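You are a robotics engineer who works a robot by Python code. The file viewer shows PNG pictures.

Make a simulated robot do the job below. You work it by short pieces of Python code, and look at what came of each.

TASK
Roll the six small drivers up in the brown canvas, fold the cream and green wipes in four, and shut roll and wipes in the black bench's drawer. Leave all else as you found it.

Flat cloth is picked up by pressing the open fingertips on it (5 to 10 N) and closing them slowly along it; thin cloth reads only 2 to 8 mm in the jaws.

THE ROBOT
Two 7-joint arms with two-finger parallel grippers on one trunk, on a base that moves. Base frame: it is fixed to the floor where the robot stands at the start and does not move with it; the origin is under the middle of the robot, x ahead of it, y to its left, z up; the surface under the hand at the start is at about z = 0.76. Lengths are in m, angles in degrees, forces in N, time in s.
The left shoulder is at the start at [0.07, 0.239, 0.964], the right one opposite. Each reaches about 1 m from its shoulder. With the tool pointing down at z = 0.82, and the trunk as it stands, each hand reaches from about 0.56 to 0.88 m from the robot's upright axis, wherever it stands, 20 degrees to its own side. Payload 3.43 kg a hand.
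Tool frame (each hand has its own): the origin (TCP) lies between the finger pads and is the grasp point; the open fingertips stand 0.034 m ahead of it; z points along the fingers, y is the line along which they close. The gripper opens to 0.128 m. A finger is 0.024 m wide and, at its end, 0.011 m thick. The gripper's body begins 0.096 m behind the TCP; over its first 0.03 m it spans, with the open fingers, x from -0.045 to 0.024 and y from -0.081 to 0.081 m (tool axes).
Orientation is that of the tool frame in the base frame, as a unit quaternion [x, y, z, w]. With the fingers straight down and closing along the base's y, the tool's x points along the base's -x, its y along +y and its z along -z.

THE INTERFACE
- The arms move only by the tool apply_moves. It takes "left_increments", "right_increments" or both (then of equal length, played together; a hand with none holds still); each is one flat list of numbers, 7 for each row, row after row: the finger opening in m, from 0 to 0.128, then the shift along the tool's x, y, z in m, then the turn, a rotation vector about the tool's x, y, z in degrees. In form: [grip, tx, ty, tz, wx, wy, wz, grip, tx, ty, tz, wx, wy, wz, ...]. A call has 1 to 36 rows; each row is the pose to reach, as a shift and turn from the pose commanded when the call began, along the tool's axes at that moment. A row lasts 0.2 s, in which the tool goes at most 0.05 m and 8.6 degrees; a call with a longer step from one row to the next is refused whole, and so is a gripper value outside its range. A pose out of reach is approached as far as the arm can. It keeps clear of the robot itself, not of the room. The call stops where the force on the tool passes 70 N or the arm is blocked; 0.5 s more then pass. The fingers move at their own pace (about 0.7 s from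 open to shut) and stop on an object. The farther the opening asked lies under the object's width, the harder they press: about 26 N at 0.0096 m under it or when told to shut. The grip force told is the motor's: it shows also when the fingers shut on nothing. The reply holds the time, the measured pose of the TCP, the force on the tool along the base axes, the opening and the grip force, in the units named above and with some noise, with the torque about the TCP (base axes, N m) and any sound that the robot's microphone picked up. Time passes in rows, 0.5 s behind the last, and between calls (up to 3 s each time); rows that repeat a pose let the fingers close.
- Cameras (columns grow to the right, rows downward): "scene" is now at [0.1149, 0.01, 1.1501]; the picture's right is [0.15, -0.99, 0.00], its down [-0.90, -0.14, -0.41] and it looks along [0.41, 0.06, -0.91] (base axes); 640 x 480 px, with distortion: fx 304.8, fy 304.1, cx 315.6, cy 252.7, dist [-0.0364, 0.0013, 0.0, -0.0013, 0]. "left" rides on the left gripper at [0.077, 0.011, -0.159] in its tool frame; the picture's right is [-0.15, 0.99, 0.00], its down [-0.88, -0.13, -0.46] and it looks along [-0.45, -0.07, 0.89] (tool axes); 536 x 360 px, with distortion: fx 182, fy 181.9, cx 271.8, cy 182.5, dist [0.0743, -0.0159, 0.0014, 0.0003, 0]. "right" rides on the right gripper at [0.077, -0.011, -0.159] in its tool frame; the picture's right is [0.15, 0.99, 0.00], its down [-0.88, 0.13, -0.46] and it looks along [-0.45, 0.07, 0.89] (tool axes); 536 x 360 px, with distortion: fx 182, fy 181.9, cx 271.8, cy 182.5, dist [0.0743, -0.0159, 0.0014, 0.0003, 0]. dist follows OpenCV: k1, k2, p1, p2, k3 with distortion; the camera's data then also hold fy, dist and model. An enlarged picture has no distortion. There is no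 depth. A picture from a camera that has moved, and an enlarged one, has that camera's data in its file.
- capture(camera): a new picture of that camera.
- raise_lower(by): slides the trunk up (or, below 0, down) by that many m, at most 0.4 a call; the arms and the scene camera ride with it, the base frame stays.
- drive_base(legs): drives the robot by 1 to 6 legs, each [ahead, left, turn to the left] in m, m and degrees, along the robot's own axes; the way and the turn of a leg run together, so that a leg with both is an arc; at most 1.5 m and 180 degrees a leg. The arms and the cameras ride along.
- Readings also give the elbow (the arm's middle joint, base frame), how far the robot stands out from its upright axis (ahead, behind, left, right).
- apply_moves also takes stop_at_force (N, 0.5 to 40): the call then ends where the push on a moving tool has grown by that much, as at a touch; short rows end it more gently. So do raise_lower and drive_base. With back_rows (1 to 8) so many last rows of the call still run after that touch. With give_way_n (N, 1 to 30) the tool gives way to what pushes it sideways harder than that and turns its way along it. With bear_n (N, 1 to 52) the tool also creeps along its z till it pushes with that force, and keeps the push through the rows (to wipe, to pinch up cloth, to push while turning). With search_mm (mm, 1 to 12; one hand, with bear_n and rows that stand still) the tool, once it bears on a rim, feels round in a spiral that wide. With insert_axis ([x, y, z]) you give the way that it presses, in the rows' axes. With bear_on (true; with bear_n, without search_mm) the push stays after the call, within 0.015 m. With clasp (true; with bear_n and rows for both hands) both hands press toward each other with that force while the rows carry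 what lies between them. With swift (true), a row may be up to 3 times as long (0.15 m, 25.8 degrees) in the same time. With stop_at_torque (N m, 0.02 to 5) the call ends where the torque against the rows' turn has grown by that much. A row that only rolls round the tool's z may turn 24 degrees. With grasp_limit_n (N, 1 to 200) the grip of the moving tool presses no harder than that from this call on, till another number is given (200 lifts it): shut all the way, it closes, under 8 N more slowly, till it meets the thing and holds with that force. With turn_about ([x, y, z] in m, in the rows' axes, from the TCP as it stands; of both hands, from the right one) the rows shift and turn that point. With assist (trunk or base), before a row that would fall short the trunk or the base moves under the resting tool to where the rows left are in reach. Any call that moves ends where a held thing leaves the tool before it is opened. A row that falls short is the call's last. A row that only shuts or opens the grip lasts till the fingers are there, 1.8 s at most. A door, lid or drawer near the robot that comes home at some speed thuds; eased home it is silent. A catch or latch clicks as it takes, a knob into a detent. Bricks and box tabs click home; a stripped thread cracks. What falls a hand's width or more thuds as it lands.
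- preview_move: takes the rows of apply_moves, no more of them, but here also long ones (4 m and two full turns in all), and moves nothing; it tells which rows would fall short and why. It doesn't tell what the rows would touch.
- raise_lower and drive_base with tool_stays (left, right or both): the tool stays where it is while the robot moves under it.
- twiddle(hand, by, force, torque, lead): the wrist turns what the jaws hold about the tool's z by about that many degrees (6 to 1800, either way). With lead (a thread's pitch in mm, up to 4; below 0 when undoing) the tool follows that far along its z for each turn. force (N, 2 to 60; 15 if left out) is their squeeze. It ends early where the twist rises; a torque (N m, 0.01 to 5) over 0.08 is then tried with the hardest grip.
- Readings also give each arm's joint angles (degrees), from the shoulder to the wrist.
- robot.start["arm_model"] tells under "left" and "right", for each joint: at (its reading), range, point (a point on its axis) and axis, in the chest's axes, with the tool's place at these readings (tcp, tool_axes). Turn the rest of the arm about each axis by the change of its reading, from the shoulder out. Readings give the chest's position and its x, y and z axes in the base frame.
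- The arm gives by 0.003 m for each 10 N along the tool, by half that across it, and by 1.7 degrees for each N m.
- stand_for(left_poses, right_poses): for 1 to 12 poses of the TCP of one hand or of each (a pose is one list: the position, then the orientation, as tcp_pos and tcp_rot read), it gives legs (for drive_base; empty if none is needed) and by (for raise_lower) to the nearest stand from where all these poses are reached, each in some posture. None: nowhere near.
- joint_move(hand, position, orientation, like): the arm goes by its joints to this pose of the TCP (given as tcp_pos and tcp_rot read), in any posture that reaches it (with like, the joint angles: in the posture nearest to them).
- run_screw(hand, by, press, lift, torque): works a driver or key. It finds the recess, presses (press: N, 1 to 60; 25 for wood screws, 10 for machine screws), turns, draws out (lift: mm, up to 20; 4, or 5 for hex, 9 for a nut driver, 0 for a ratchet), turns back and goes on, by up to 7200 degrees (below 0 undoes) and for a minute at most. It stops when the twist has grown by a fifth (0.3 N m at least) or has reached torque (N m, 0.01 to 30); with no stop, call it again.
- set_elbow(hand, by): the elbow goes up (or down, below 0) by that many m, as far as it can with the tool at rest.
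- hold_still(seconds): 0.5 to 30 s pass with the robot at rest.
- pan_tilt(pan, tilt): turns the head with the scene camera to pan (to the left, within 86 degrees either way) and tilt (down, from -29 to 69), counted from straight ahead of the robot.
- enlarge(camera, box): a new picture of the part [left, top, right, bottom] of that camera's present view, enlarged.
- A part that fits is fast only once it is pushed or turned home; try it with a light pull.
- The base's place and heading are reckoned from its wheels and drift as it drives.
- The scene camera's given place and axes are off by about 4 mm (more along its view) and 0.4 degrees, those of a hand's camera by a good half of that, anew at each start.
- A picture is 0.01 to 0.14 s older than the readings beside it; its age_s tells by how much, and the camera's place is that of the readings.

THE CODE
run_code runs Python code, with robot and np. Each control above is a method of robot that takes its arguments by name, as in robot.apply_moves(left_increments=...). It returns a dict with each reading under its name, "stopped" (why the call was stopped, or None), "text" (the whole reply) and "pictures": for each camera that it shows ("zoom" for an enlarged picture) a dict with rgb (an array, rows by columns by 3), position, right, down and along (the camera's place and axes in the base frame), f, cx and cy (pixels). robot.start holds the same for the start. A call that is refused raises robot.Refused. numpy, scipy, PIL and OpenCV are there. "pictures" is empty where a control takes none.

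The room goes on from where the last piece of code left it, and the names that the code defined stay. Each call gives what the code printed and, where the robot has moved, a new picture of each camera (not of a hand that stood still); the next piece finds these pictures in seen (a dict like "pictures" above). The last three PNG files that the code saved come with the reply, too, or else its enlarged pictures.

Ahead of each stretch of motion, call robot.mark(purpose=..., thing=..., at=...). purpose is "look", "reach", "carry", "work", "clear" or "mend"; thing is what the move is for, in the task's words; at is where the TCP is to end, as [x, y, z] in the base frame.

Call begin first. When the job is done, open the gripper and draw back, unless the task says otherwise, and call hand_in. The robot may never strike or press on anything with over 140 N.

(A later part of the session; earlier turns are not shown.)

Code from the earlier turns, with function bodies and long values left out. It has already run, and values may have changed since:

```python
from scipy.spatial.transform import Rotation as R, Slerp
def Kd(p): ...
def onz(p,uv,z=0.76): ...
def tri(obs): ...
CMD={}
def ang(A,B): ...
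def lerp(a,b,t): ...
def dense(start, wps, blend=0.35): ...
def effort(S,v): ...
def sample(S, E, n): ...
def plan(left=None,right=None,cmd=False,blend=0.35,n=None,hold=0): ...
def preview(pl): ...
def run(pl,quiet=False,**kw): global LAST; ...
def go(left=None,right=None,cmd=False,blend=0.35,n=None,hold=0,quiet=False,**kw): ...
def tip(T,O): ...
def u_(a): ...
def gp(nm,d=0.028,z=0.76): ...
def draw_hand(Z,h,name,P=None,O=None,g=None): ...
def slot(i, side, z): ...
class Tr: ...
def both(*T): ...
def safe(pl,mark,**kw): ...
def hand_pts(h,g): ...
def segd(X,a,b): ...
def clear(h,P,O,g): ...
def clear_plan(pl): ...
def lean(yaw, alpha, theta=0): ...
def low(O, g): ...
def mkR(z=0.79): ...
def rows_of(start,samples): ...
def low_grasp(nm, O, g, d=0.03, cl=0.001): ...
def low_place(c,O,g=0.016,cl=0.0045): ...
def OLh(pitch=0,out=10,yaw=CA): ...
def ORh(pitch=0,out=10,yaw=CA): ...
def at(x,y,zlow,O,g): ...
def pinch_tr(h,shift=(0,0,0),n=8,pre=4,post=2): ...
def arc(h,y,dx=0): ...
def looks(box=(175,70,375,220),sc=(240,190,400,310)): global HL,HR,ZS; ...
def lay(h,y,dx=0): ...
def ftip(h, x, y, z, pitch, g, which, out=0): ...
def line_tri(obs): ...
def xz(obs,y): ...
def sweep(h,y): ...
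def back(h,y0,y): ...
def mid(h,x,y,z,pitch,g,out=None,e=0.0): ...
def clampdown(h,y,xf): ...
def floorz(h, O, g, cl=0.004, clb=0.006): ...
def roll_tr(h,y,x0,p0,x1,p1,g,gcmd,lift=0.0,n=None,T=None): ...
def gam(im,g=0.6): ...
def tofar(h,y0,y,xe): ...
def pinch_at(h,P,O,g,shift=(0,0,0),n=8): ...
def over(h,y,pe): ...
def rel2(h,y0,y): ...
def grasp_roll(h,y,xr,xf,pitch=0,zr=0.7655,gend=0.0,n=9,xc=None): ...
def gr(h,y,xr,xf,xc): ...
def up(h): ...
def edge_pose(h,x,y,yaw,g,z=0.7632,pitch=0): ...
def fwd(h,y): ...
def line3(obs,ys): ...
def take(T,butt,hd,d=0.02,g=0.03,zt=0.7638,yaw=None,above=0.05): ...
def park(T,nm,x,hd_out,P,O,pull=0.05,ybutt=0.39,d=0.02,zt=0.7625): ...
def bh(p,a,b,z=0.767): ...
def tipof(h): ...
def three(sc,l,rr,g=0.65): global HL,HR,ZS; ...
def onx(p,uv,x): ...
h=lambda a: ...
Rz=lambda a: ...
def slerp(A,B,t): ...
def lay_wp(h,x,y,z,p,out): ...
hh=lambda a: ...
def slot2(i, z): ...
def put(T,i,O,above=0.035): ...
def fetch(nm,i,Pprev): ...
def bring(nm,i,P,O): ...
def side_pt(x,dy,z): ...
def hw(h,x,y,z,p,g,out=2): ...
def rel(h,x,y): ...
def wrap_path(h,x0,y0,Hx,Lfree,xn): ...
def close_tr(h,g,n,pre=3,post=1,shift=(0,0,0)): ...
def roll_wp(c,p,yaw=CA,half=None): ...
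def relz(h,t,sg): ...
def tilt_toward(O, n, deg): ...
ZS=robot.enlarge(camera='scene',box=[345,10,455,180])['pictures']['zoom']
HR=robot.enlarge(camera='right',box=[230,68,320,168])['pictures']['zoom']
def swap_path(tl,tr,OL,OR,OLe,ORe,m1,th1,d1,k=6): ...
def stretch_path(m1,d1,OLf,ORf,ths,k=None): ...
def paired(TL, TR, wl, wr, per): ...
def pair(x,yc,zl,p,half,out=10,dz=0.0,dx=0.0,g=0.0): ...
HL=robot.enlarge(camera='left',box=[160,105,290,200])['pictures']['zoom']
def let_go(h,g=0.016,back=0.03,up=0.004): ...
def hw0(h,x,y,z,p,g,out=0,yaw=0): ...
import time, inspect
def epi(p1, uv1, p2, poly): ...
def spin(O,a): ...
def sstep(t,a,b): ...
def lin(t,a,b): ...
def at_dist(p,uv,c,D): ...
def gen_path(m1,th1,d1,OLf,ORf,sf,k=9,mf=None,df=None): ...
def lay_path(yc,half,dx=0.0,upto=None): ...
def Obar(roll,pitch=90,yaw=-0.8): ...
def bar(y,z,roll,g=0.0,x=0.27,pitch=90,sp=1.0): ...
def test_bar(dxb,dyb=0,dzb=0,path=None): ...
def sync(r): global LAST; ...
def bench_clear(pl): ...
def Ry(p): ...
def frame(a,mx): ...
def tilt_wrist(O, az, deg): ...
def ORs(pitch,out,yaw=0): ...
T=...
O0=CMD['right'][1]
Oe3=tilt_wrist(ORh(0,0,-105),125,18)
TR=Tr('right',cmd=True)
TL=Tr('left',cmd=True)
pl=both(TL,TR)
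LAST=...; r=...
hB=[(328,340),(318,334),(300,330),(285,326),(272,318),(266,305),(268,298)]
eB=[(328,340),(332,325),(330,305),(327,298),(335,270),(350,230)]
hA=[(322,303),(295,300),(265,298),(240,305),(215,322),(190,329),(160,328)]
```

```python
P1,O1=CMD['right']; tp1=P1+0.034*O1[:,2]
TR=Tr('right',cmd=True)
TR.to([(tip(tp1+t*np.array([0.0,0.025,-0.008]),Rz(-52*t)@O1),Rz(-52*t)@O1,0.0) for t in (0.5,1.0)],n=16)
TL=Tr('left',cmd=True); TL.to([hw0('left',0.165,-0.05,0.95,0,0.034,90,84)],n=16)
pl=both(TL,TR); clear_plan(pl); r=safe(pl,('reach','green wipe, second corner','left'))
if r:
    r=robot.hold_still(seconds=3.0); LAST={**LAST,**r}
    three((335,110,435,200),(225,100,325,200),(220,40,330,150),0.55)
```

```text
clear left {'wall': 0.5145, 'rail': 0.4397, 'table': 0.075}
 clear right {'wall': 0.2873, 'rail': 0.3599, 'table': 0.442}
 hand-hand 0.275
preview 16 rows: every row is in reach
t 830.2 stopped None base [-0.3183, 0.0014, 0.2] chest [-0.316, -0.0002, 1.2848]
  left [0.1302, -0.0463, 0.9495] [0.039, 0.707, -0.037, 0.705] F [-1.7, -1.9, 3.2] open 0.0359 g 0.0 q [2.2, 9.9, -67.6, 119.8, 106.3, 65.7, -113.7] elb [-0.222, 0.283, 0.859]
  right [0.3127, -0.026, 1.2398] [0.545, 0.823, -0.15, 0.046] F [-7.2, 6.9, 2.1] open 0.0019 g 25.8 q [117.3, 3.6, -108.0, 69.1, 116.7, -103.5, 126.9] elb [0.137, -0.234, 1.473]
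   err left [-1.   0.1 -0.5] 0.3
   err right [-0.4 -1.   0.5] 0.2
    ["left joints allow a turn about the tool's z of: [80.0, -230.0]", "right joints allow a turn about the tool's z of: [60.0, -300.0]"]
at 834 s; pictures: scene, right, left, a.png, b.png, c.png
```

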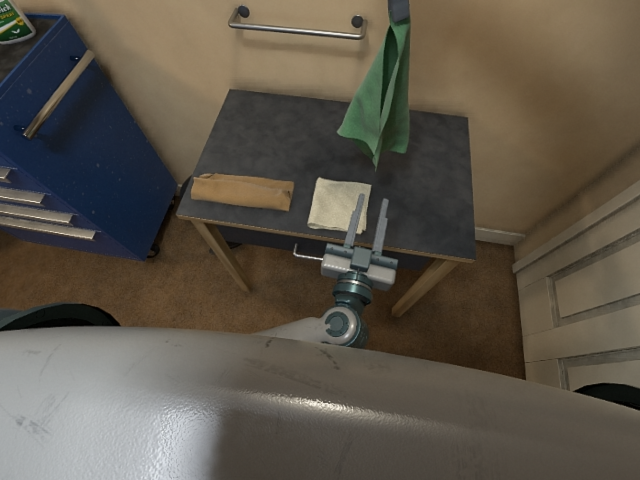

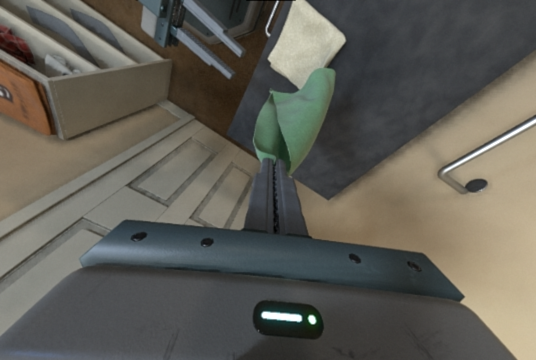

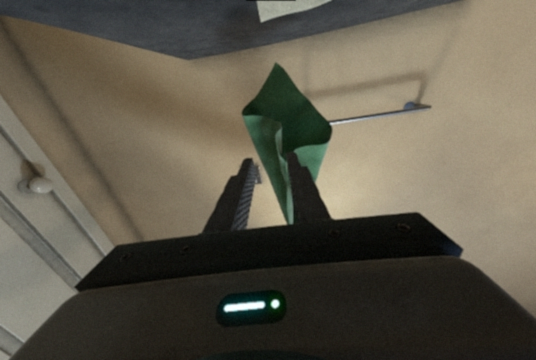

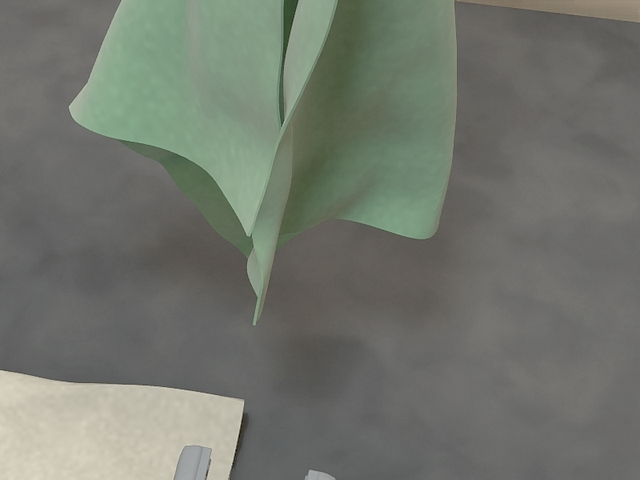

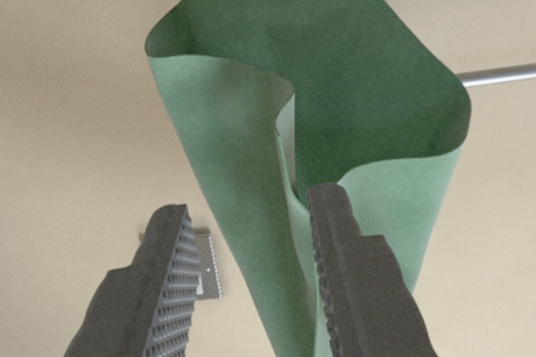

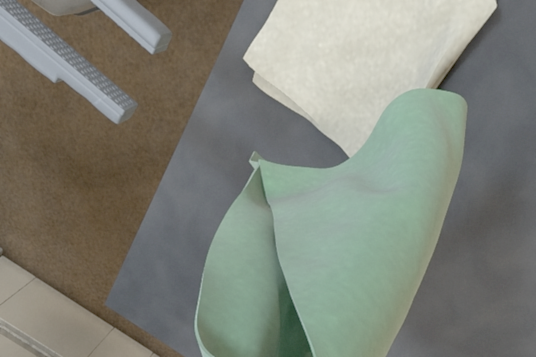

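```python
B1,e1_=tri([(ZS,(255,325)),(HL,(278,130))]); B2,e2_=tri([(HR,(254,151)),(HL,(278,130))]); print(B1,e1_,B2,e2_)
for uv in [(282,108),(293,95)]: print('hem',epi(HL,uv,ZS,[(255,325),(256,298),(247,275),(248,258)]))
for uv in [(283,165),(292,190),(308,212)]: print('edge',epi(HL,uv,ZS,[(255,325),(264,290),(257,262),(252,235),(268,180)]))
Bc=(B1+2*B2)/3
u=u_(-3); C=Bc+np.array([0,0.002,0.0105])
TL=Tr('left',cmd=True)
TL.to([hw0('left',*(C-0.025*u),0,0.03,90,87),hw0('left',*(C+0.025*u),0,0.03,90,87)+(0.35,)],n=7)
pl=both(TL)
if max(e1_.max(),e2_.max())<0.004:
    r=safe(pl,('reach','green wipe, second corner','left'))
    print(tipof('left'))
    three((350,130,410,190),(235,125,315,205),(245,65,305,125),0.5)
```

```text
[ 0.2491 -0.0478  0.9379] [0.0007 0.0007] [ 0.2444 -0.0506  0.9378] [0.0028 0.0028]
hem [array([ 0.2638, -0.0471,  0.9321])]
hem [array([ 0.2804, -0.043 ,  0.9303])]
edge [array([ 0.2401, -0.0474,  0.9505]), array([ 0.2459, -0.048 ,  0.9522]), array([ 0.2502, -0.0485,  0.9534])]
edge [array([ 0.2316, -0.0441,  0.9589]), array([ 0.2372, -0.0447,  0.9608]), array([ 0.2439, -0.0454,  0.963 ]), array([ 0.2476, -0.0458,  0.9642])]
edge [array([ 0.2517, -0.0403,  0.9766]), array([ 0.2802, -0.0426,  0.9872])]
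preview 7 rows: every row is in reach
t 836.0 stopped None base [-0.3183, 0.0014, 0.2] chest [-0.3154, -0.0003, 1.2848]
  left [0.2362, -0.0476, 0.948] [0.021, 0.705, -0.019, 0.708] F [-1.9, -1.9, 3.1] open 0.0308 g 0.1 q [11.0, 6.2, -60.3, 109.6, 113.3, 62.5, -111.8] elb [-0.153, 0.257, 0.867]
   err left [-0.8 -0.4 -0.3] 0.4
    ["left joints allow a turn about the tool's z of: [100.0, -130.0]"]
[ 0.2701 -0.0495  0.9481]
at 836 s; pictures: scene, left, a.png, b.png, c.png
```

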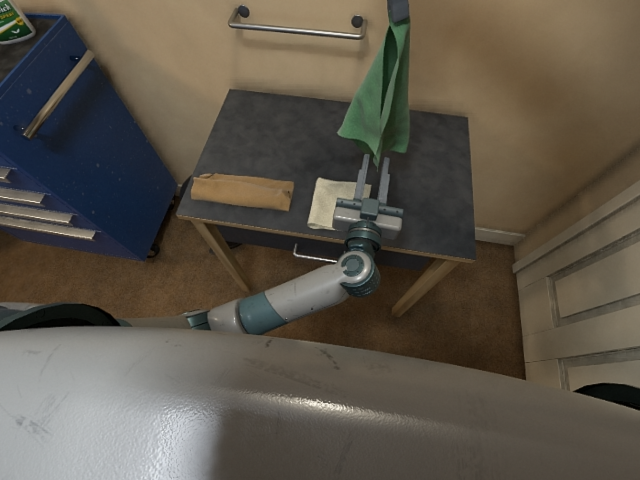

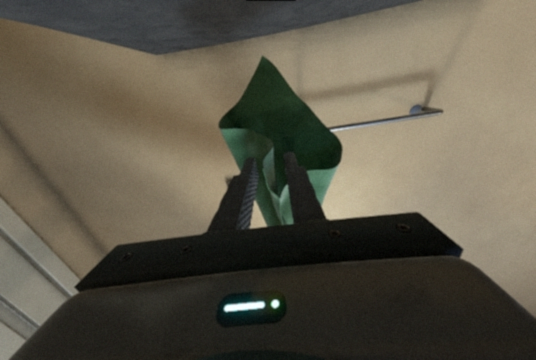

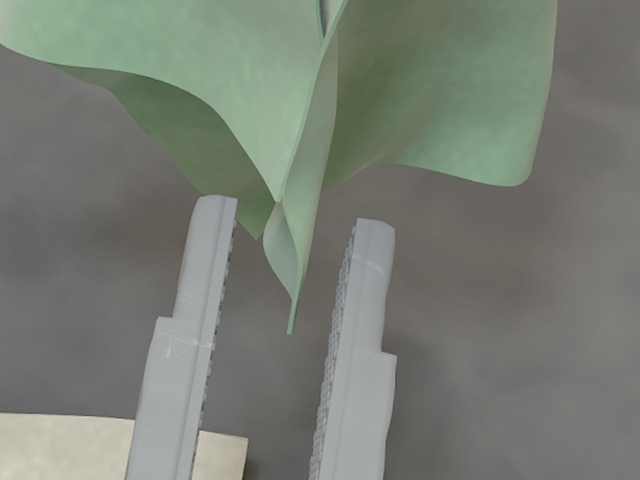

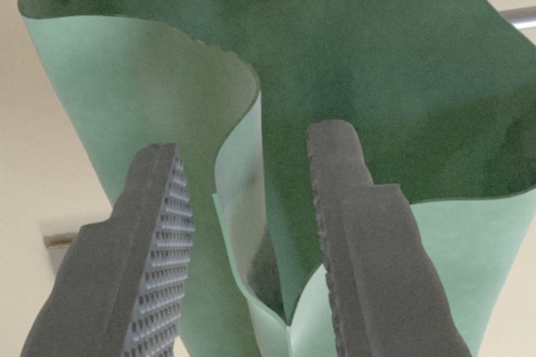

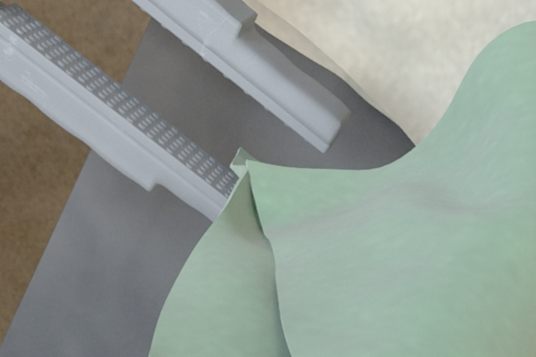

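```python
T=Tr('left',cmd=True); P,O,g=T.st
T.to([(P+0.002*u+np.array([0,0.001,0.0]),O,0.0)],n=3).wait(2)
robot.mark(purpose='reach',thing='green wipe, second corner',at=[float(x) for x in P])
r=run(both(T))
tl=tipof('left'); tr=tipof('right'); print(np.linalg.norm(tl-tr))
OR0=CMD['right'][1]; ORe=ORs(0,72,-18)
OLf=lambda t: OLh(0,90-80*lin(t,0.4,1),87*(1-lin(t,0,0.55)))
ORf=lambda t: slerp(OR0,ORe,t)
wl,wr=gen_path((0.25,-0.20,1.11),np.radians(-2),0.256,OLf,ORf,lambda t: t,k=9)
TL=Tr('left',cmd=True); TR=Tr('right',cmd=True); paired(TL,TR,wl,wr,3)
pl=both(TL,TR); clear_plan(pl)
r=safe(pl,('work','green wipe, first fold','right'))
if r: three((340,40,640,280),None,None,0.6)
```

```text
t 837.5 stopped None base [-0.3183, 0.0014, 0.2] chest [-0.3155, -0.0003, 1.2848]
  left [0.2385, -0.0462, 0.9482] [0.021, 0.706, -0.019, 0.708] F [-2.3, -2.0, 3.1] open 0.0019 g 26.0 q [11.2, 6.3, -60.1, 109.6, 113.7, 62.4, -111.9] elb [-0.152, 0.258, 0.867]
   err left [-0.5  0.1 -0.1] 0.3
    ["left joints allow a turn about the tool's z of: [100.0, -130.0]"]
0.26188586368651895
 clear left {'wall': 0.3661, 'rail': 0.2976, 'table': 0.0736}
 clear right {'wall': 0.2877, 'rail': 0.3607, 'table': 0.3431}
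 hand-hand 0.237
preview 24 rows: every row is in reach
Traceback (most recent call last):
  File "code290", line 12, in <module>
    r=safe(pl,('work','green wipe, first fold','right'))
  File "code15", line 20, in safe
    return run(pl,**kw)
  File "code7", line 72, in run
    r=robot.apply_moves(**a,**kw); LAST={**LAST,**r}
Refused: row 11 steps farther than a row can; nothing moved
at 838 s; pictures: scene, left
```

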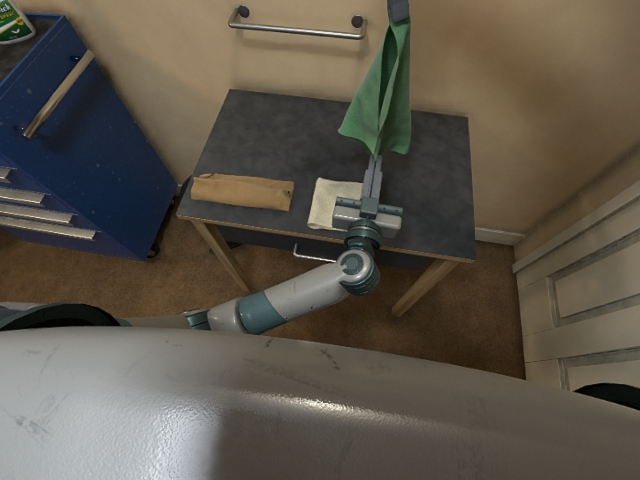

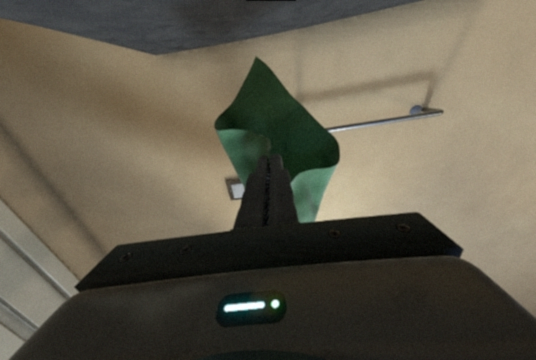

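```python
TL=Tr('left',cmd=True); TR=Tr('right',cmd=True); paired(TL,TR,wl,wr,4)
pl=both(TL,TR)
r=safe(pl,('work','green wipe, first fold','right'))
if r: three((340,40,640,280),(200,60,340,200),(150,100,390,300),0.6)
print(tipof('left'),tipof('right'))
```

```text
preview 32 rows: every row is in reach
t 845.5 stopped None base [-0.3183, 0.0014, 0.2] chest [-0.3155, -0.0031, 1.2849]
  left [0.2484, -0.0664, 1.1386] [0.704, 0.705, -0.062, 0.061] F [0.5, -0.1, 0.2] open 0.0019 g 25.8 q [124.8, 5.6, -124.4, 95.5, 130.9, -52.4, -22.9] elb [0.112, 0.255, 1.515]
  right [0.2392, -0.359, 1.1257] [0.655, 0.477, 0.475, -0.344] F [-4.6, 7.7, 2.7] open 0.0019 g 26.1 q [82.7, 81.5, -94.6, 102.1, 162.1, -49.4, 90.1] elb [-0.154, -0.658, 1.271]
   err left [-1.6 -0.2 -0.4] 0.1
   err right [-0.8 -0.3  0.7] 0.3
    ["left joints allow a turn about the tool's z of: [160.0, -220.0]", "right joints allow a turn about the tool's z of: [80.0, -270.0]"]
[ 0.2484 -0.0723  1.1051] [ 0.2492 -0.3283  1.1151]
at 846 s; pictures: scene, right, left, a.png, b.png, c.png
```

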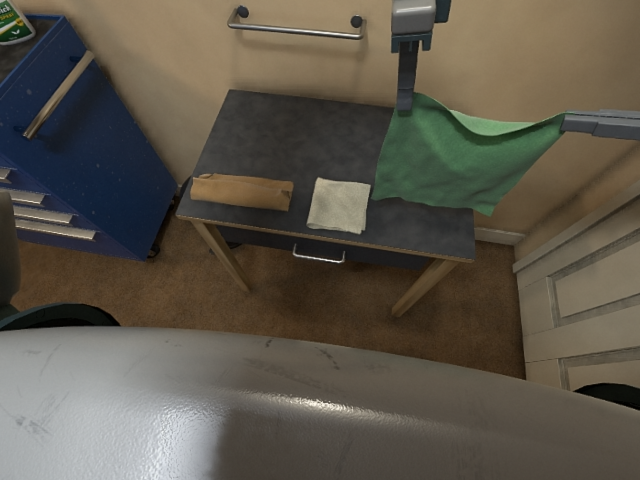

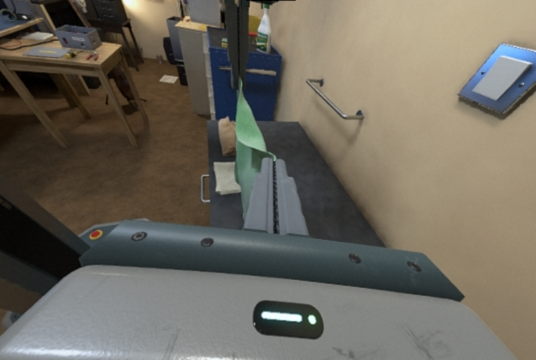

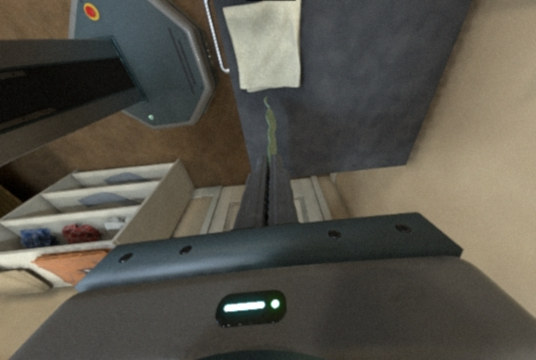

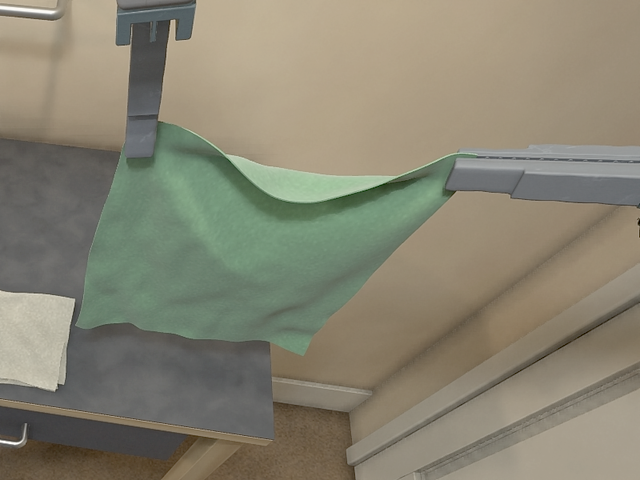

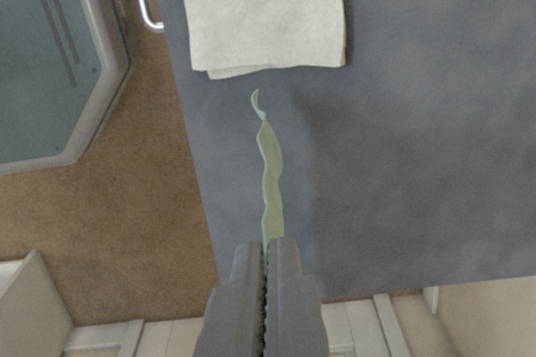

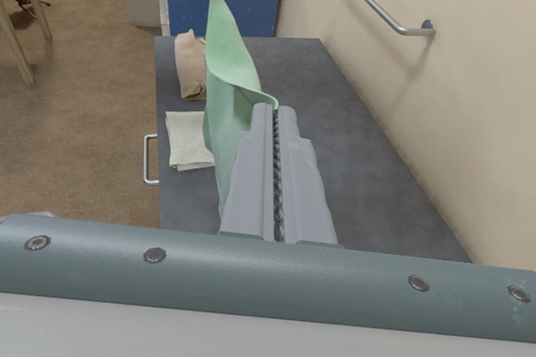

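```python
BL=tri([(ZS,(77,325)),(HL,(255,89))]); print('BL',BL)
for x in (0.235,0.25,0.265): print('BR',onx(ZS,(305,355),x))
top=[(160,122),(185,130),(215,148),(245,175),(275,198),(305,202),(340,196),(385,183),(420,166),(450,155),(475,154)]
for uv in [(210,5),(206,35),(207,62),(220,78),(245,87),(268,96),(276,104)]: print(uv,epi(HR,uv,ZS,top))
print([onx(ZS,p,0.249).round(3) for p in [(160,122),(125,145),(475,154),(455,192),(400,250),(345,310)]])
```

```text
BL (array([ 0.2433, -0.0591,  0.8403]), array([0.0029, 0.0029]))
BR [ 0.235  -0.3492  0.8517]
BR [ 0.25   -0.3613  0.8306]
BR [ 0.265  -0.3734  0.8094]
(210, 5) [array([ 0.235 , -0.1598,  1.1108])]
(206, 35) [array([ 0.2155, -0.2785,  1.1428]), array([ 0.2273, -0.1906,  1.0966])]
(207, 62) [array([ 0.2205, -0.2475,  1.1041]), array([ 0.2213, -0.242 ,  1.1006]), array([ 0.222 , -0.2369,  1.0975]), array([ 0.2225, -0.2336,  1.0954])]
(220, 78) ('none', np.float64(5.7))
(245, 87) [array([ 0.2425, -0.2851,  1.1066]), array([ 0.2435, -0.2816,  1.104 ]), array([ 0.2446, -0.2777,  1.1011]), array([ 0.2586, -0.2277,  1.0645])]
(268, 96) [array([ 0.2536, -0.3048,  1.1129]), array([ 0.2864, -0.2179,  1.0451])]
(276, 104) [array([ 0.2594, -0.3073,  1.1076]), array([ 0.295 , -0.222 ,  1.0375])]
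[array([ 0.249, -0.083,  1.138]), array([ 0.249, -0.06 ,  1.112]), array([ 0.249, -0.338,  1.138]), array([ 0.249, -0.35 ,  1.101]), array([ 0.249, -0.351,  1.028]), array([ 0.249, -0.355,  0.929])]
at 846 s; pictures: none, as the robot has not moved
```

```python
def pair2(x,yl,yr,z,p,out=72,yaw=-18,dx=0.0,dz=0.0,pr=None):
    a=OLh(p,10,0); b=ORs(p if pr is None else pr,out,yaw); q=np.radians(p)
    return (tip((x,yl,z),a),a,0.0),(tip((x+dx-0.010*np.sin(q),yr,z+dz+0.010*np.cos(q)),b),b,0.0)
W=[(0.19,1.085,-12)]+lay_path(0,0,-0.022)
wl=[];wr=[]
for x,z,p in W:
    s=-0.017*(x-0.16); a,b=pair2(x,-0.081+s,-0.3475+s,z-0.003,p); wl.append(a); wr.append(b)
TL=Tr('left',cmd=True); TR=Tr('right',cmd=True); paired(TL,TR,wl,wr,4)
pl=both(TL,TR); clear_plan(pl)
r=safe(pl,('work','green wipe, first fold','right'))
if r:
    three((340,130,540,280),(130,60,330,260),(150,60,390,260),0.6)
    print(tipof('left'),tipof('right'))
```

```text
clear left {'wall': 0.221, 'rail': 0.1533, 'table': 0.1209}
 clear right {'wall': 0.2602, 'rail': 0.4217, 'table': 0.1216}
 hand-hand 0.238
preview 28 rows: every row is in reach
t 852.2 stopped None base [-0.3183, 0.0014, 0.2] chest [-0.3139, -0.0029, 1.2846]
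  left [0.4026, -0.0794, 0.9161] [0.705, 0.704, -0.06, 0.06] F [-0.2, -1.1, 0.1] open 0.0019 g 25.7 q [91.8, -3.9, -123.0, 52.3, 120.3, -57.9, -43.0] elb [0.175, 0.184, 1.28]
  right [0.3926, -0.3821, 0.9037] [0.655, 0.474, 0.476, -0.345] F [-4.9, 8.4, 3.3] open 0.0019 g 26.0 q [47.6, 44.8, -50.0, 44.3, 139.6, -75.1, 78.1] elb [0.003, -0.523, 1.084]
   err left [-0.4 -0.2 -0.4] 0.3
   err right [-0.4  0.3  0.2] 0.2
    ["left joints allow a turn about the tool's z of: [130.0, -220.0]", "right joints allow a turn about the tool's z of: [100.0, -250.0]"]
[ 0.4026 -0.0851  0.8826] [ 0.4027 -0.3514  0.8932]
at 852 s; pictures: scene, right, left, a.png, b.png, c.png
```

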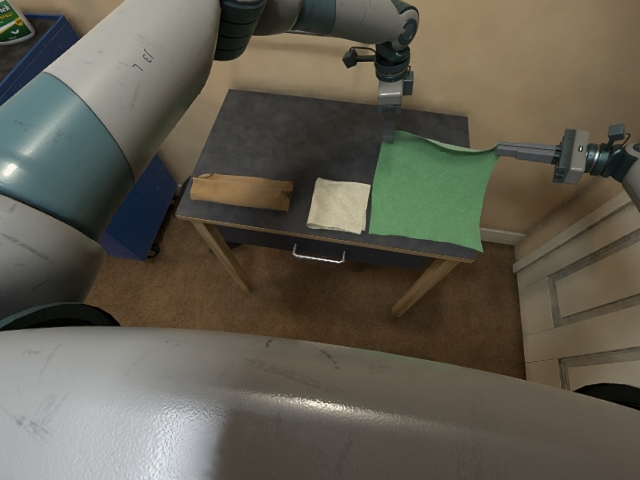

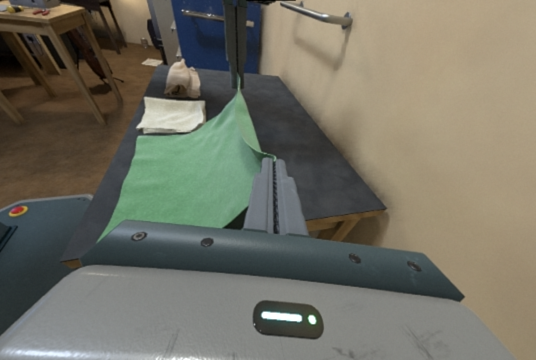

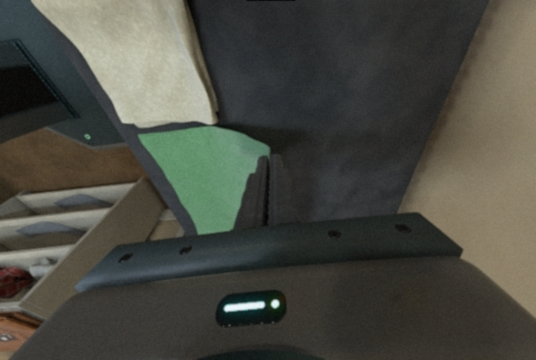

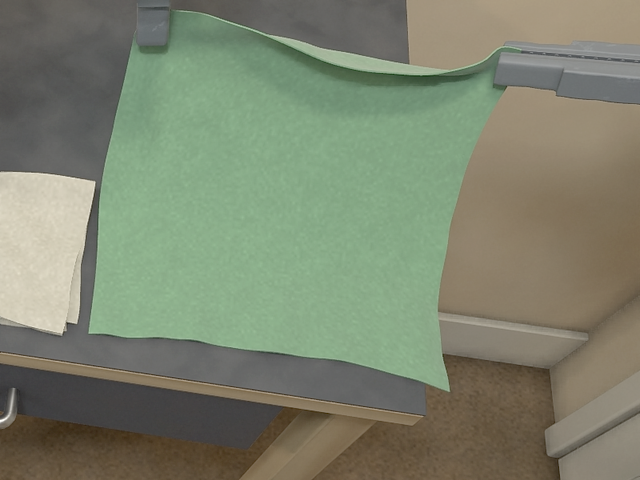

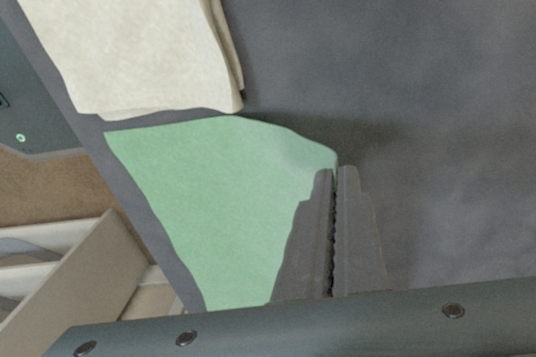

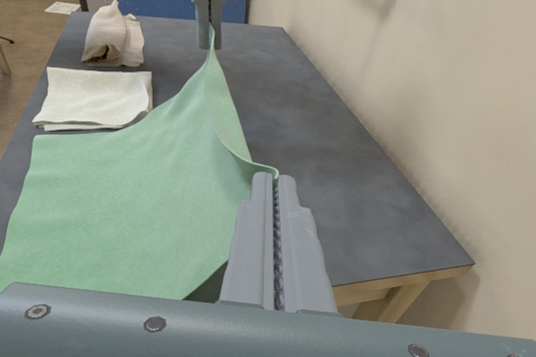

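```python
print('bottom',onz(ZS,[(89,333),(185,338),(340,360),(425,383),(450,392)],0.762).round(4)); print('BL left',onz(HL,[(103,132),(200,119)],0.762).round(4))
print('side',onz(ZS,[(441,350),(438,300),(100,220)],0.762).round(4))
print('bench',onz(ZS,[(425,388),(426,416),(407,5)],0.76).round(4))
FB=[(0.378,0.891,3),(0.343,0.888,12),(0.298,0.870,24),(0.254,0.839,36),(0.221,0.805,46),(0.207,0.781,50)]
wl=[];wr=[]
for i,(x,z,p) in enumerate(FB):
    t=(i+1)/len(FB); s=min(1,2*t)
    a,b=pair2(x,-0.084+0.002*s,-0.3515-0.0025*s,z,p,out=72+16*t,yaw=-18*(1-t),dz=-0.006*t,pr=p*(1+0.3*t)); wl.append(a); wr.append(b)
TL=Tr('left',cmd=True); TR=Tr('right',cmd=True); paired(TL,TR,wl,wr,3)
pl=both(TL,TR); print(bench_clear(pl)); preview(pl); print(wr[-1][0]+0.034*wr[-1][1][:,2])
```

```text
bottom [[ 0.1891 -0.0713  0.762 ]
 [ 0.1968 -0.152   0.762 ]
 [ 0.196  -0.2809  0.762 ]
 [ 0.1853 -0.3498  0.762 ]
 [ 0.1801 -0.3697  0.762 ]]
BL left [[ 0.1891 -0.0661  0.762 ]
 [ 0.2809 -0.0681  0.762 ]]
side [[ 0.2186 -0.3649  0.762 ]
 [ 0.2675 -0.3656  0.762 ]
 [ 0.3052 -0.0714  0.762 ]]
bench [[ 0.1817 -0.3506  0.76  ]
 [ 0.1561 -0.3499  0.76  ]
 [ 0.6152 -0.3581  0.76  ]]
{'left': (np.float64(0.0112), np.float64(0.0885)), 'right': (np.float64(0.0106), np.float64(0.3404))}
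preview 18 rows: every row is in reach
[ 0.1993 -0.354   0.7814]
at 852 s; pictures: scene
```

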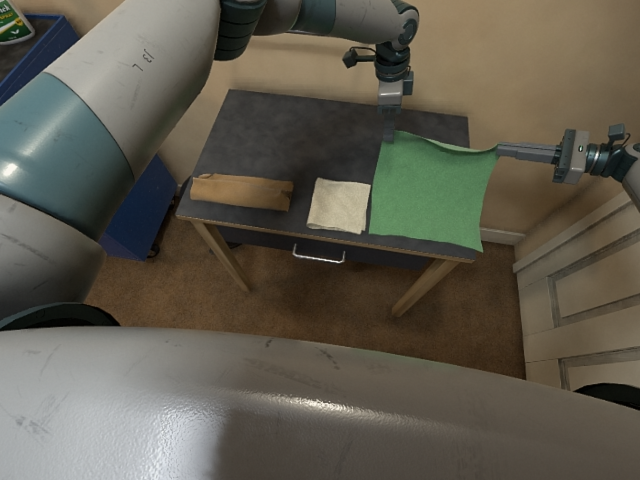

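```python
FB=[(0.378,0.891,3),(0.345,0.888,12),(0.302,0.870,24),(0.259,0.839,36),(0.227,0.805,46),(0.214,0.781,50)]
wl=[];wr=[]
for i,(x,z,p) in enumerate(FB):
    t=(i+1)/len(FB); s=min(1,3*t)
    a,b=pair2(x,-0.085+0.004*s,-0.3515+0.0*s,z,p,out=72+18*min(1,1.5*t),yaw=-18*(1-t),dx=-0.005*t,dz=-0.006*t,pr=p*(1+0.3*t)); wl.append(a); wr.append(b)
TL=Tr('left',cmd=True); TR=Tr('right',cmd=True); paired(TL,TR,wl,wr,3)
pl=both(TL,TR); r=safe(pl,('work','green wipe, first fold','right'))
three((340,150,540,300),(150,60,390,240),(150,60,390,240),0.6)
print(tipof('left'),tipof('right'))
```

```text
preview 18 rows: right hand would fall short: row 17, 18 (row 17: joint 6 at its end (1 is at the shoulder); short by 0.005 m and 1.0 degrees; the last pose is in reach with the trunk moved by -0.1 m; with assist the robot looks for a place from which the rows are in reach)
NOT RUN
[ 0.4026 -0.0851  0.8826] [ 0.4027 -0.3514  0.8932]
at 852 s; pictures: scene, a.png, b.png, c.png
```

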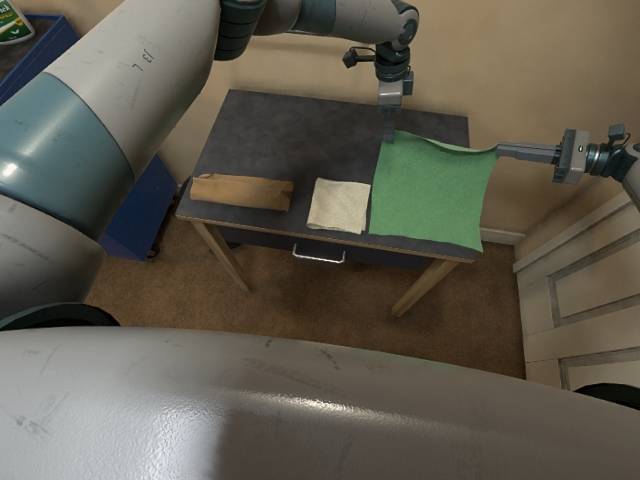

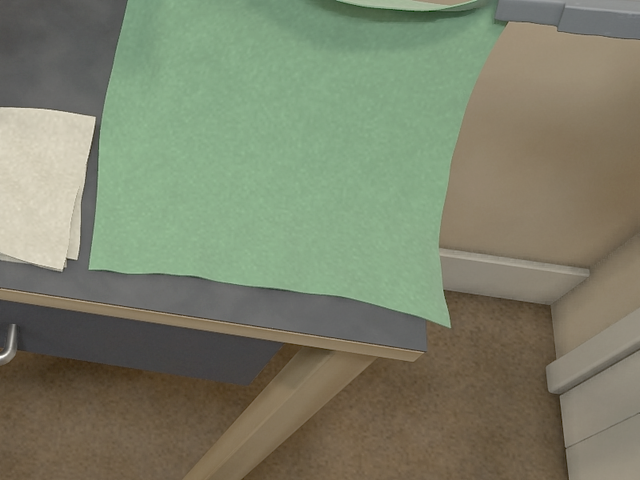

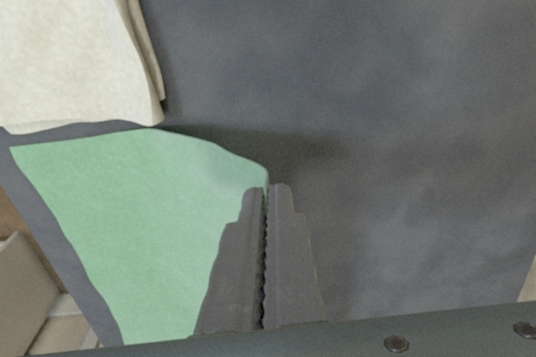

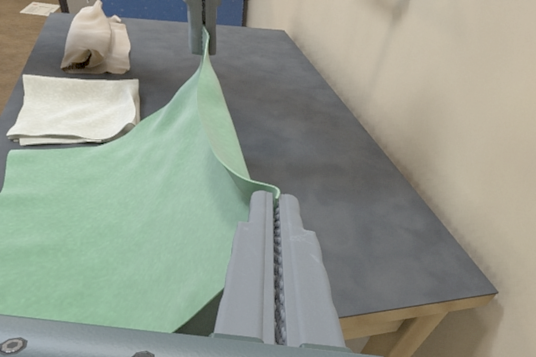

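```python
wl=[];wr=[]
for i,(x,z,p) in enumerate(FB):
    t=(i+1)/len(FB); s=min(1,3*t)
    a,b=pair2(x,-0.085+0.004*s,-0.3515+0.0*s,z,p,out=72+15*min(1,1.5*t),yaw=-18+13*t,dx=-0.005*t,dz=-0.006*t,pr=p*(1+0.3*t)); wl.append(a); wr.append(b)
TL=Tr('left',cmd=True); TR=Tr('right',cmd=True); paired(TL,TR,wl,wr,3)
pl=both(TL,TR); r=safe(pl,('work','green wipe, first fold','right'))
three((340,150,540,300),(150,60,390,240),(150,60,390,240),0.6)
print(tipof('left'),tipof('right'))
```

```text
preview 18 rows: every row is in reach
t 856.3 stopped None base [-0.3183, 0.0014, 0.2] chest [-0.3157, -0.0028, 1.2844]
  left [0.1878, -0.075, 0.8021] [0.665, 0.612, 0.241, 0.353] F [-1.8, -0.8, 1.0] open 0.0019 g 26.4 q [69.3, 2.4, -127.4, 109.7, 7.2, -87.9, 39.7] elb [0.143, 0.232, 1.114]
  right [0.1959, -0.3851, 0.7821] [0.2, 0.686, 0.692, -0.104] F [-1.8, 4.9, 2.2] open 0.0019 g 26.1 q [22.4, 39.1, -25.9, 37.6, 136.3, -99.7, -7.1] elb [-0.092, -0.498, 0.98]
   err left [-0.6  0.1 -0.4] 0.1
   err right [-0.9  0.1 -0.1] 0.2
    ["left joints allow a turn about the tool's z of: [230.0, -230.0]", "right joints allow a turn about the tool's z of: [180.0, -170.0]"]
[ 0.2134 -0.0809  0.7805] [ 0.2005 -0.3514  0.7814]
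at 856 s; pictures: scene, right, left, a.png, b.png, c.png
```

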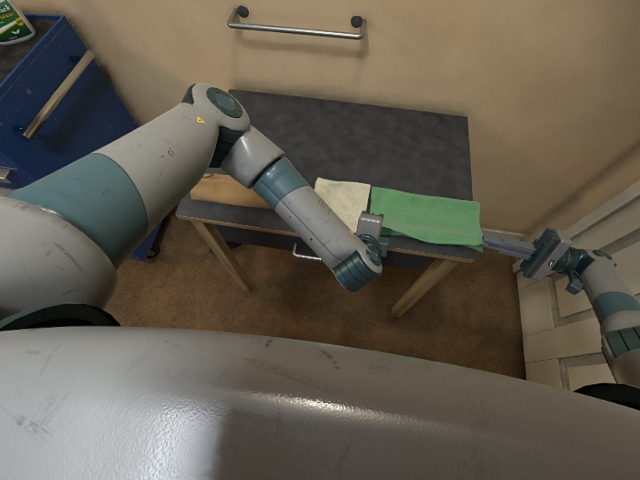

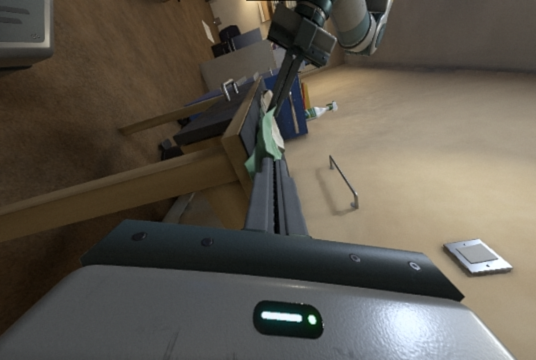

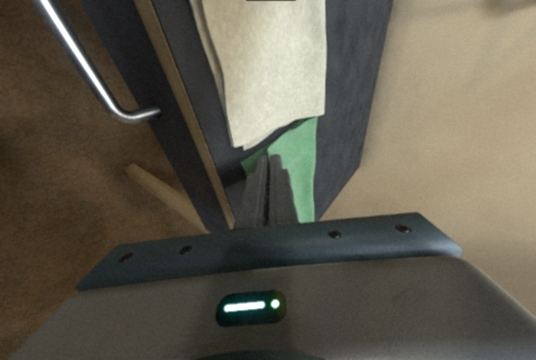

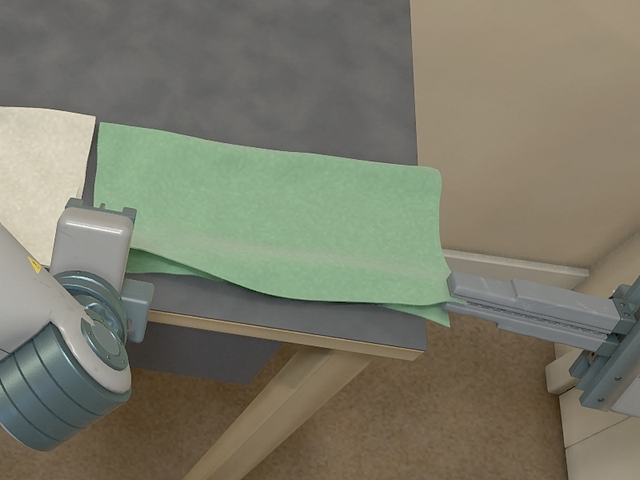

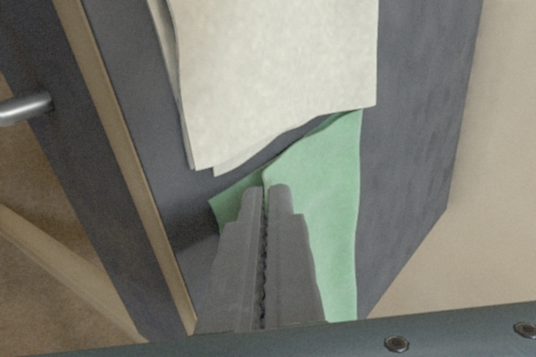

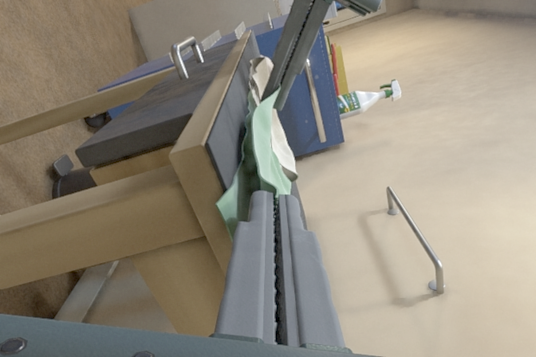

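```python
TL=let_go('left',back=0.028)
TL.to([hw0('left',0.195,-0.07,0.83,30,0.016,10,0),hw0('left',0.24,0.10,0.89,12,0.03,12,0),hw0('left',0.22,0.30,0.93,12,0.04,15,0)])
P,O=CMD['right']; c=O[:,1]*np.sign(O[2,1]); f=O[:,2]
def right_rel(final_roll):
    TR=Tr('right',cmd=True); Pa=P+c*0.005
    TR.to([(Pa,O,0.016)],n=2).to([(Pa-0.04*f,O,0.018)],n=3)
    Of=Obar(final_roll); Om=slerp(O,Of,0.5)
    TR.to([(tip((0.165,-0.395,0.775),Om),Om,0.05),bar(-0.364,0.756,final_roll,0.062,0.15)])
    return TR
TURN=[(-0.355,0.80,-20),(-0.312,0.845,-50),(-0.255,0.885,-76),(-0.209,0.89,-100),(-0.161,0.872,-118),(-0.115,0.84,-132),(-0.082,0.809,-145),(-0.069,0.79,-158)]
for fr in (180,0):
    TR=right_rel(fr); print(fr,len(TR.sm),bench_clear(both(TR)))
    W_=TR.sm[::3]+[TR.sm[-1],bar(-0.36,0.76,fr,0.06)]+[bar(y,z,fr+ro) for y,z,ro in TURN]
    print(robot.preview_move(right_increments=rows_of(TR.st,W_))['text'])
```

```text
180 17 {'right': (np.float64(0.0061), np.float64(0.2794))}
Traceback (most recent call last):
  File "code297", line 14, in <module>
    print(robot.preview_move(right_increments=rows_of(TR.st,W_))['text'])
                                              ~~~~~~~^^^^^^^^^^
  File "code19", line 3, in rows_of
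    for P,O,g in samples:
        ^^^^^
ValueError: too many values to unpack (expected 3)
at 856 s; pictures: none, as the robot has not moved
```

```python
for fr in (180,0):
    TR=right_rel(fr); print(fr,len(TR.sm),bench_clear(both(TR)))
    W_=TR.sm[::3]+[TR.sm[-1],bar(-0.36,0.76,fr,0.06)]+[bar(y,z,fr+ro) for y,z,ro in TURN]
    print(robot.preview_move(right_increments=rows_of(TR.st,[w[:3] for w in W_]))['text'])
```

```text
180 17 {'right': (np.float64(0.0061), np.float64(0.2794))}
right hand would fall short: row 14, 15, 16 (row 14: the arm would meet the other arm; short by 0.006 m and 1.0 degrees; another posture of the arm reaches the last pose; with assist the robot looks for a place from which the rows are in reach)
0 27 {'right': (np.float64(0.0061), np.float64(0.3159))}
right hand would fall short: row 3, 4, 5, 6, 7, 8, 9, 10, 11, 12, 17, 18, 19 (row 3: joint 6 at its end (1 is at the shoulder); short by 0.007 m and 5.0 degrees; another posture of the arm reaches the last pose; with assist the robot looks for a place from which the rows are in reach)
at 856 s; pictures: scene
```

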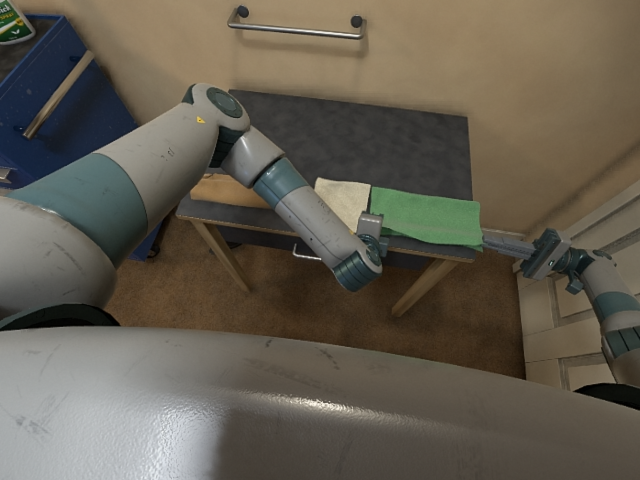

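```python
TR=right_rel(180)
pl=both(TL,TR); clear_plan(pl); r=safe(pl,('clear','green wipe','left'))
print(tipof('right'))
three((360,160,520,290),None,(215,90,335,240),0.55)
```

```text
clear left {'wall': 0.4162, 'rail': 0.3418, 'table': 0.0097}
 clear right {'wall': 0.4415, 'rail': 0.5715, 'table': -0.072}
 hand-hand 0.257
preview 17 rows: every row is in reach
t 861.1 stopped None base [-0.3183, 0.0014, 0.2] chest [-0.3177, 0.001, 1.2848]
  left [0.2121, 0.3094, 0.9622] [0.706, 0.688, -0.017, 0.167] F [-0.7, -0.5, -0.3] open 0.0392 g 0.0 q [102.1, 63.6, -122.7, 120.5, 81.1, -49.3, -33.9] elb [-0.038, 0.611, 1.313]
  right [0.1154, -0.3634, 0.7563] [0.503, 0.497, 0.496, 0.504] F [-5.3, 4.9, -0.7] open 0.0618 g 0.1 q [-25.4, -2.9, 22.8, 97.7, 131.8, -28.3, -37.9] elb [-0.406, -0.231, 0.885]
   err left [-1.1  0.6  0.1] 0.3
   err right [-0.6  0.1  0.3] 0.1
    ["left joints allow a turn about the tool's z of: [140.0, -200.0]", "right joints allow a turn about the tool's z of: [230.0, -40.0]"]
[ 0.1494 -0.3639  0.7563]
at 861 s; pictures: scene, right, left, a.png, c.png
```

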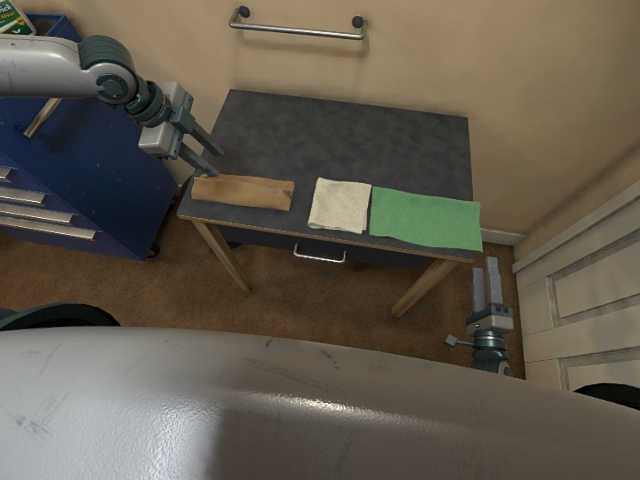

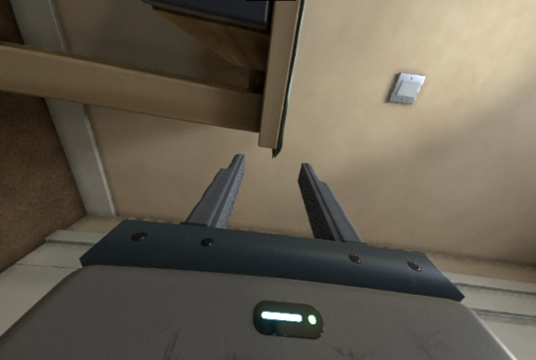

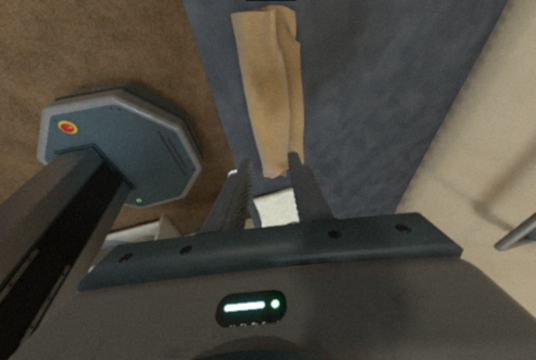

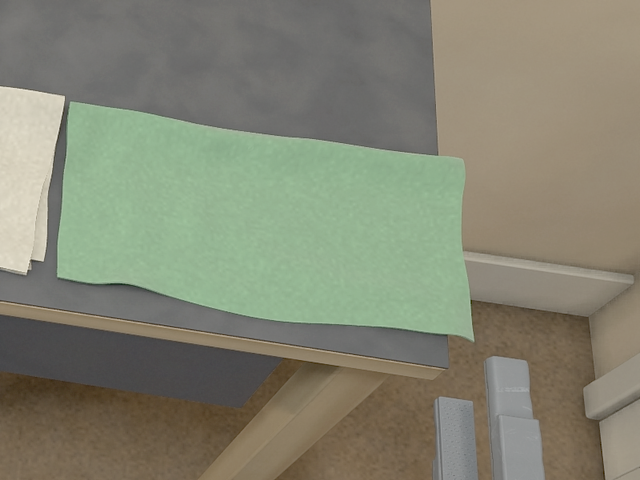

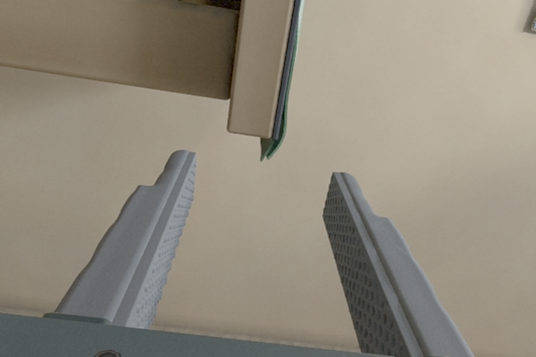

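```python
print('corner',tri([(ZS,(447,368)),(HR,(273,137))]))
print('top c',tri([(ZS,(473,341)),(HR,(267,159))]), 'bot', onx(HR,(261,161),0.181))
print('lower pad tip',onz(ZS,[(438,397),(472,401)],0.7254).round(4))
print('bench',onz(ZS,[(447,368),(437,154)],0.76).round(4))
print('cloth',onz(ZS,[(473,341),(467,290),(461,235),(465,170)],0.764).round(4))
print('left end',onz(ZS,[(57,277),(62,200),(70,102)],0.765).round(4),'cream',onz(ZS,[(46,262),(65,96)],0.768).round(4))
print('open',onz(ZS,[(130,284),(250,315),(400,329)],0.765).round(4),'fold',onz(ZS,[(140,113),(300,140),(440,155)],0.77).round(4))
```

```text
corner (array([ 0.1573, -0.347 ,  0.7595]), array([0.002, 0.002]))
top c (array([ 0.1813, -0.3666,  0.76  ]), array([0.0017, 0.0017])) bot [ 0.181  -0.3663  0.7565]
lower pad tip [[ 0.15   -0.3584  0.7254]
 [ 0.1507 -0.3827  0.7254]]
bench [[ 0.1568 -0.3489  0.76  ]
 [ 0.3391 -0.3523  0.76  ]]
cloth [[ 0.1789 -0.3663  0.764 ]
 [ 0.2197 -0.3649  0.764 ]
 [ 0.2658 -0.3637  0.764 ]
 [ 0.3245 -0.3705  0.764 ]]
left end [[ 0.1834 -0.071   0.765 ]
 [ 0.2492 -0.0693  0.765 ]
 [ 0.3399 -0.0682  0.765 ]] cream [[ 0.1928 -0.0617  0.768 ]
 [ 0.3426 -0.0635  0.768 ]]
open [[ 0.186  -0.1237  0.765 ]
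 [ 0.1743 -0.2098  0.765 ]
 [ 0.1798 -0.3152  0.765 ]] fold [[ 0.3341 -0.122   0.77  ]
 [ 0.328  -0.2443  0.77  ]
 [ 0.3308 -0.3494  0.77  ]]
at 861 s; pictures: none, as the robot has not moved
```

```python
T=Tr('right',cmd=True); T.to([bar(-0.3592,0.760,180,0.044,0.185),bar(-0.3601,0.760,180,0.044,0.27,sp=0.6)],n=7)
pl=both(T); r=safe(pl,('reach','green wipe, overhanging end','right'))
print(tipof('right'))
three((440,170,540,290),None,(220,90,330,235),0.55)
```

```text
preview 7 rows: every row is in reach
t 863.1 stopped None base [-0.3183, 0.0014, 0.2] chest [-0.3171, 0.0009, 1.2839]
  right [0.2353, -0.3597, 0.7603] [0.503, 0.498, 0.495, 0.504] F [-6.0, 5.1, -0.8] open 0.0443 g 0.0 q [-12.4, 1.2, 17.2, 90.1, 128.4, -20.0, -35.4] elb [-0.311, -0.258, 0.859]
   err right [-0.7 -0.1  0.3] 0.3
    ["right joints allow a turn about the tool's z of: [230.0, -110.0]"]
[ 0.2693 -0.3602  0.7602]
at 863 s; pictures: scene, right, a.png, c.png
```

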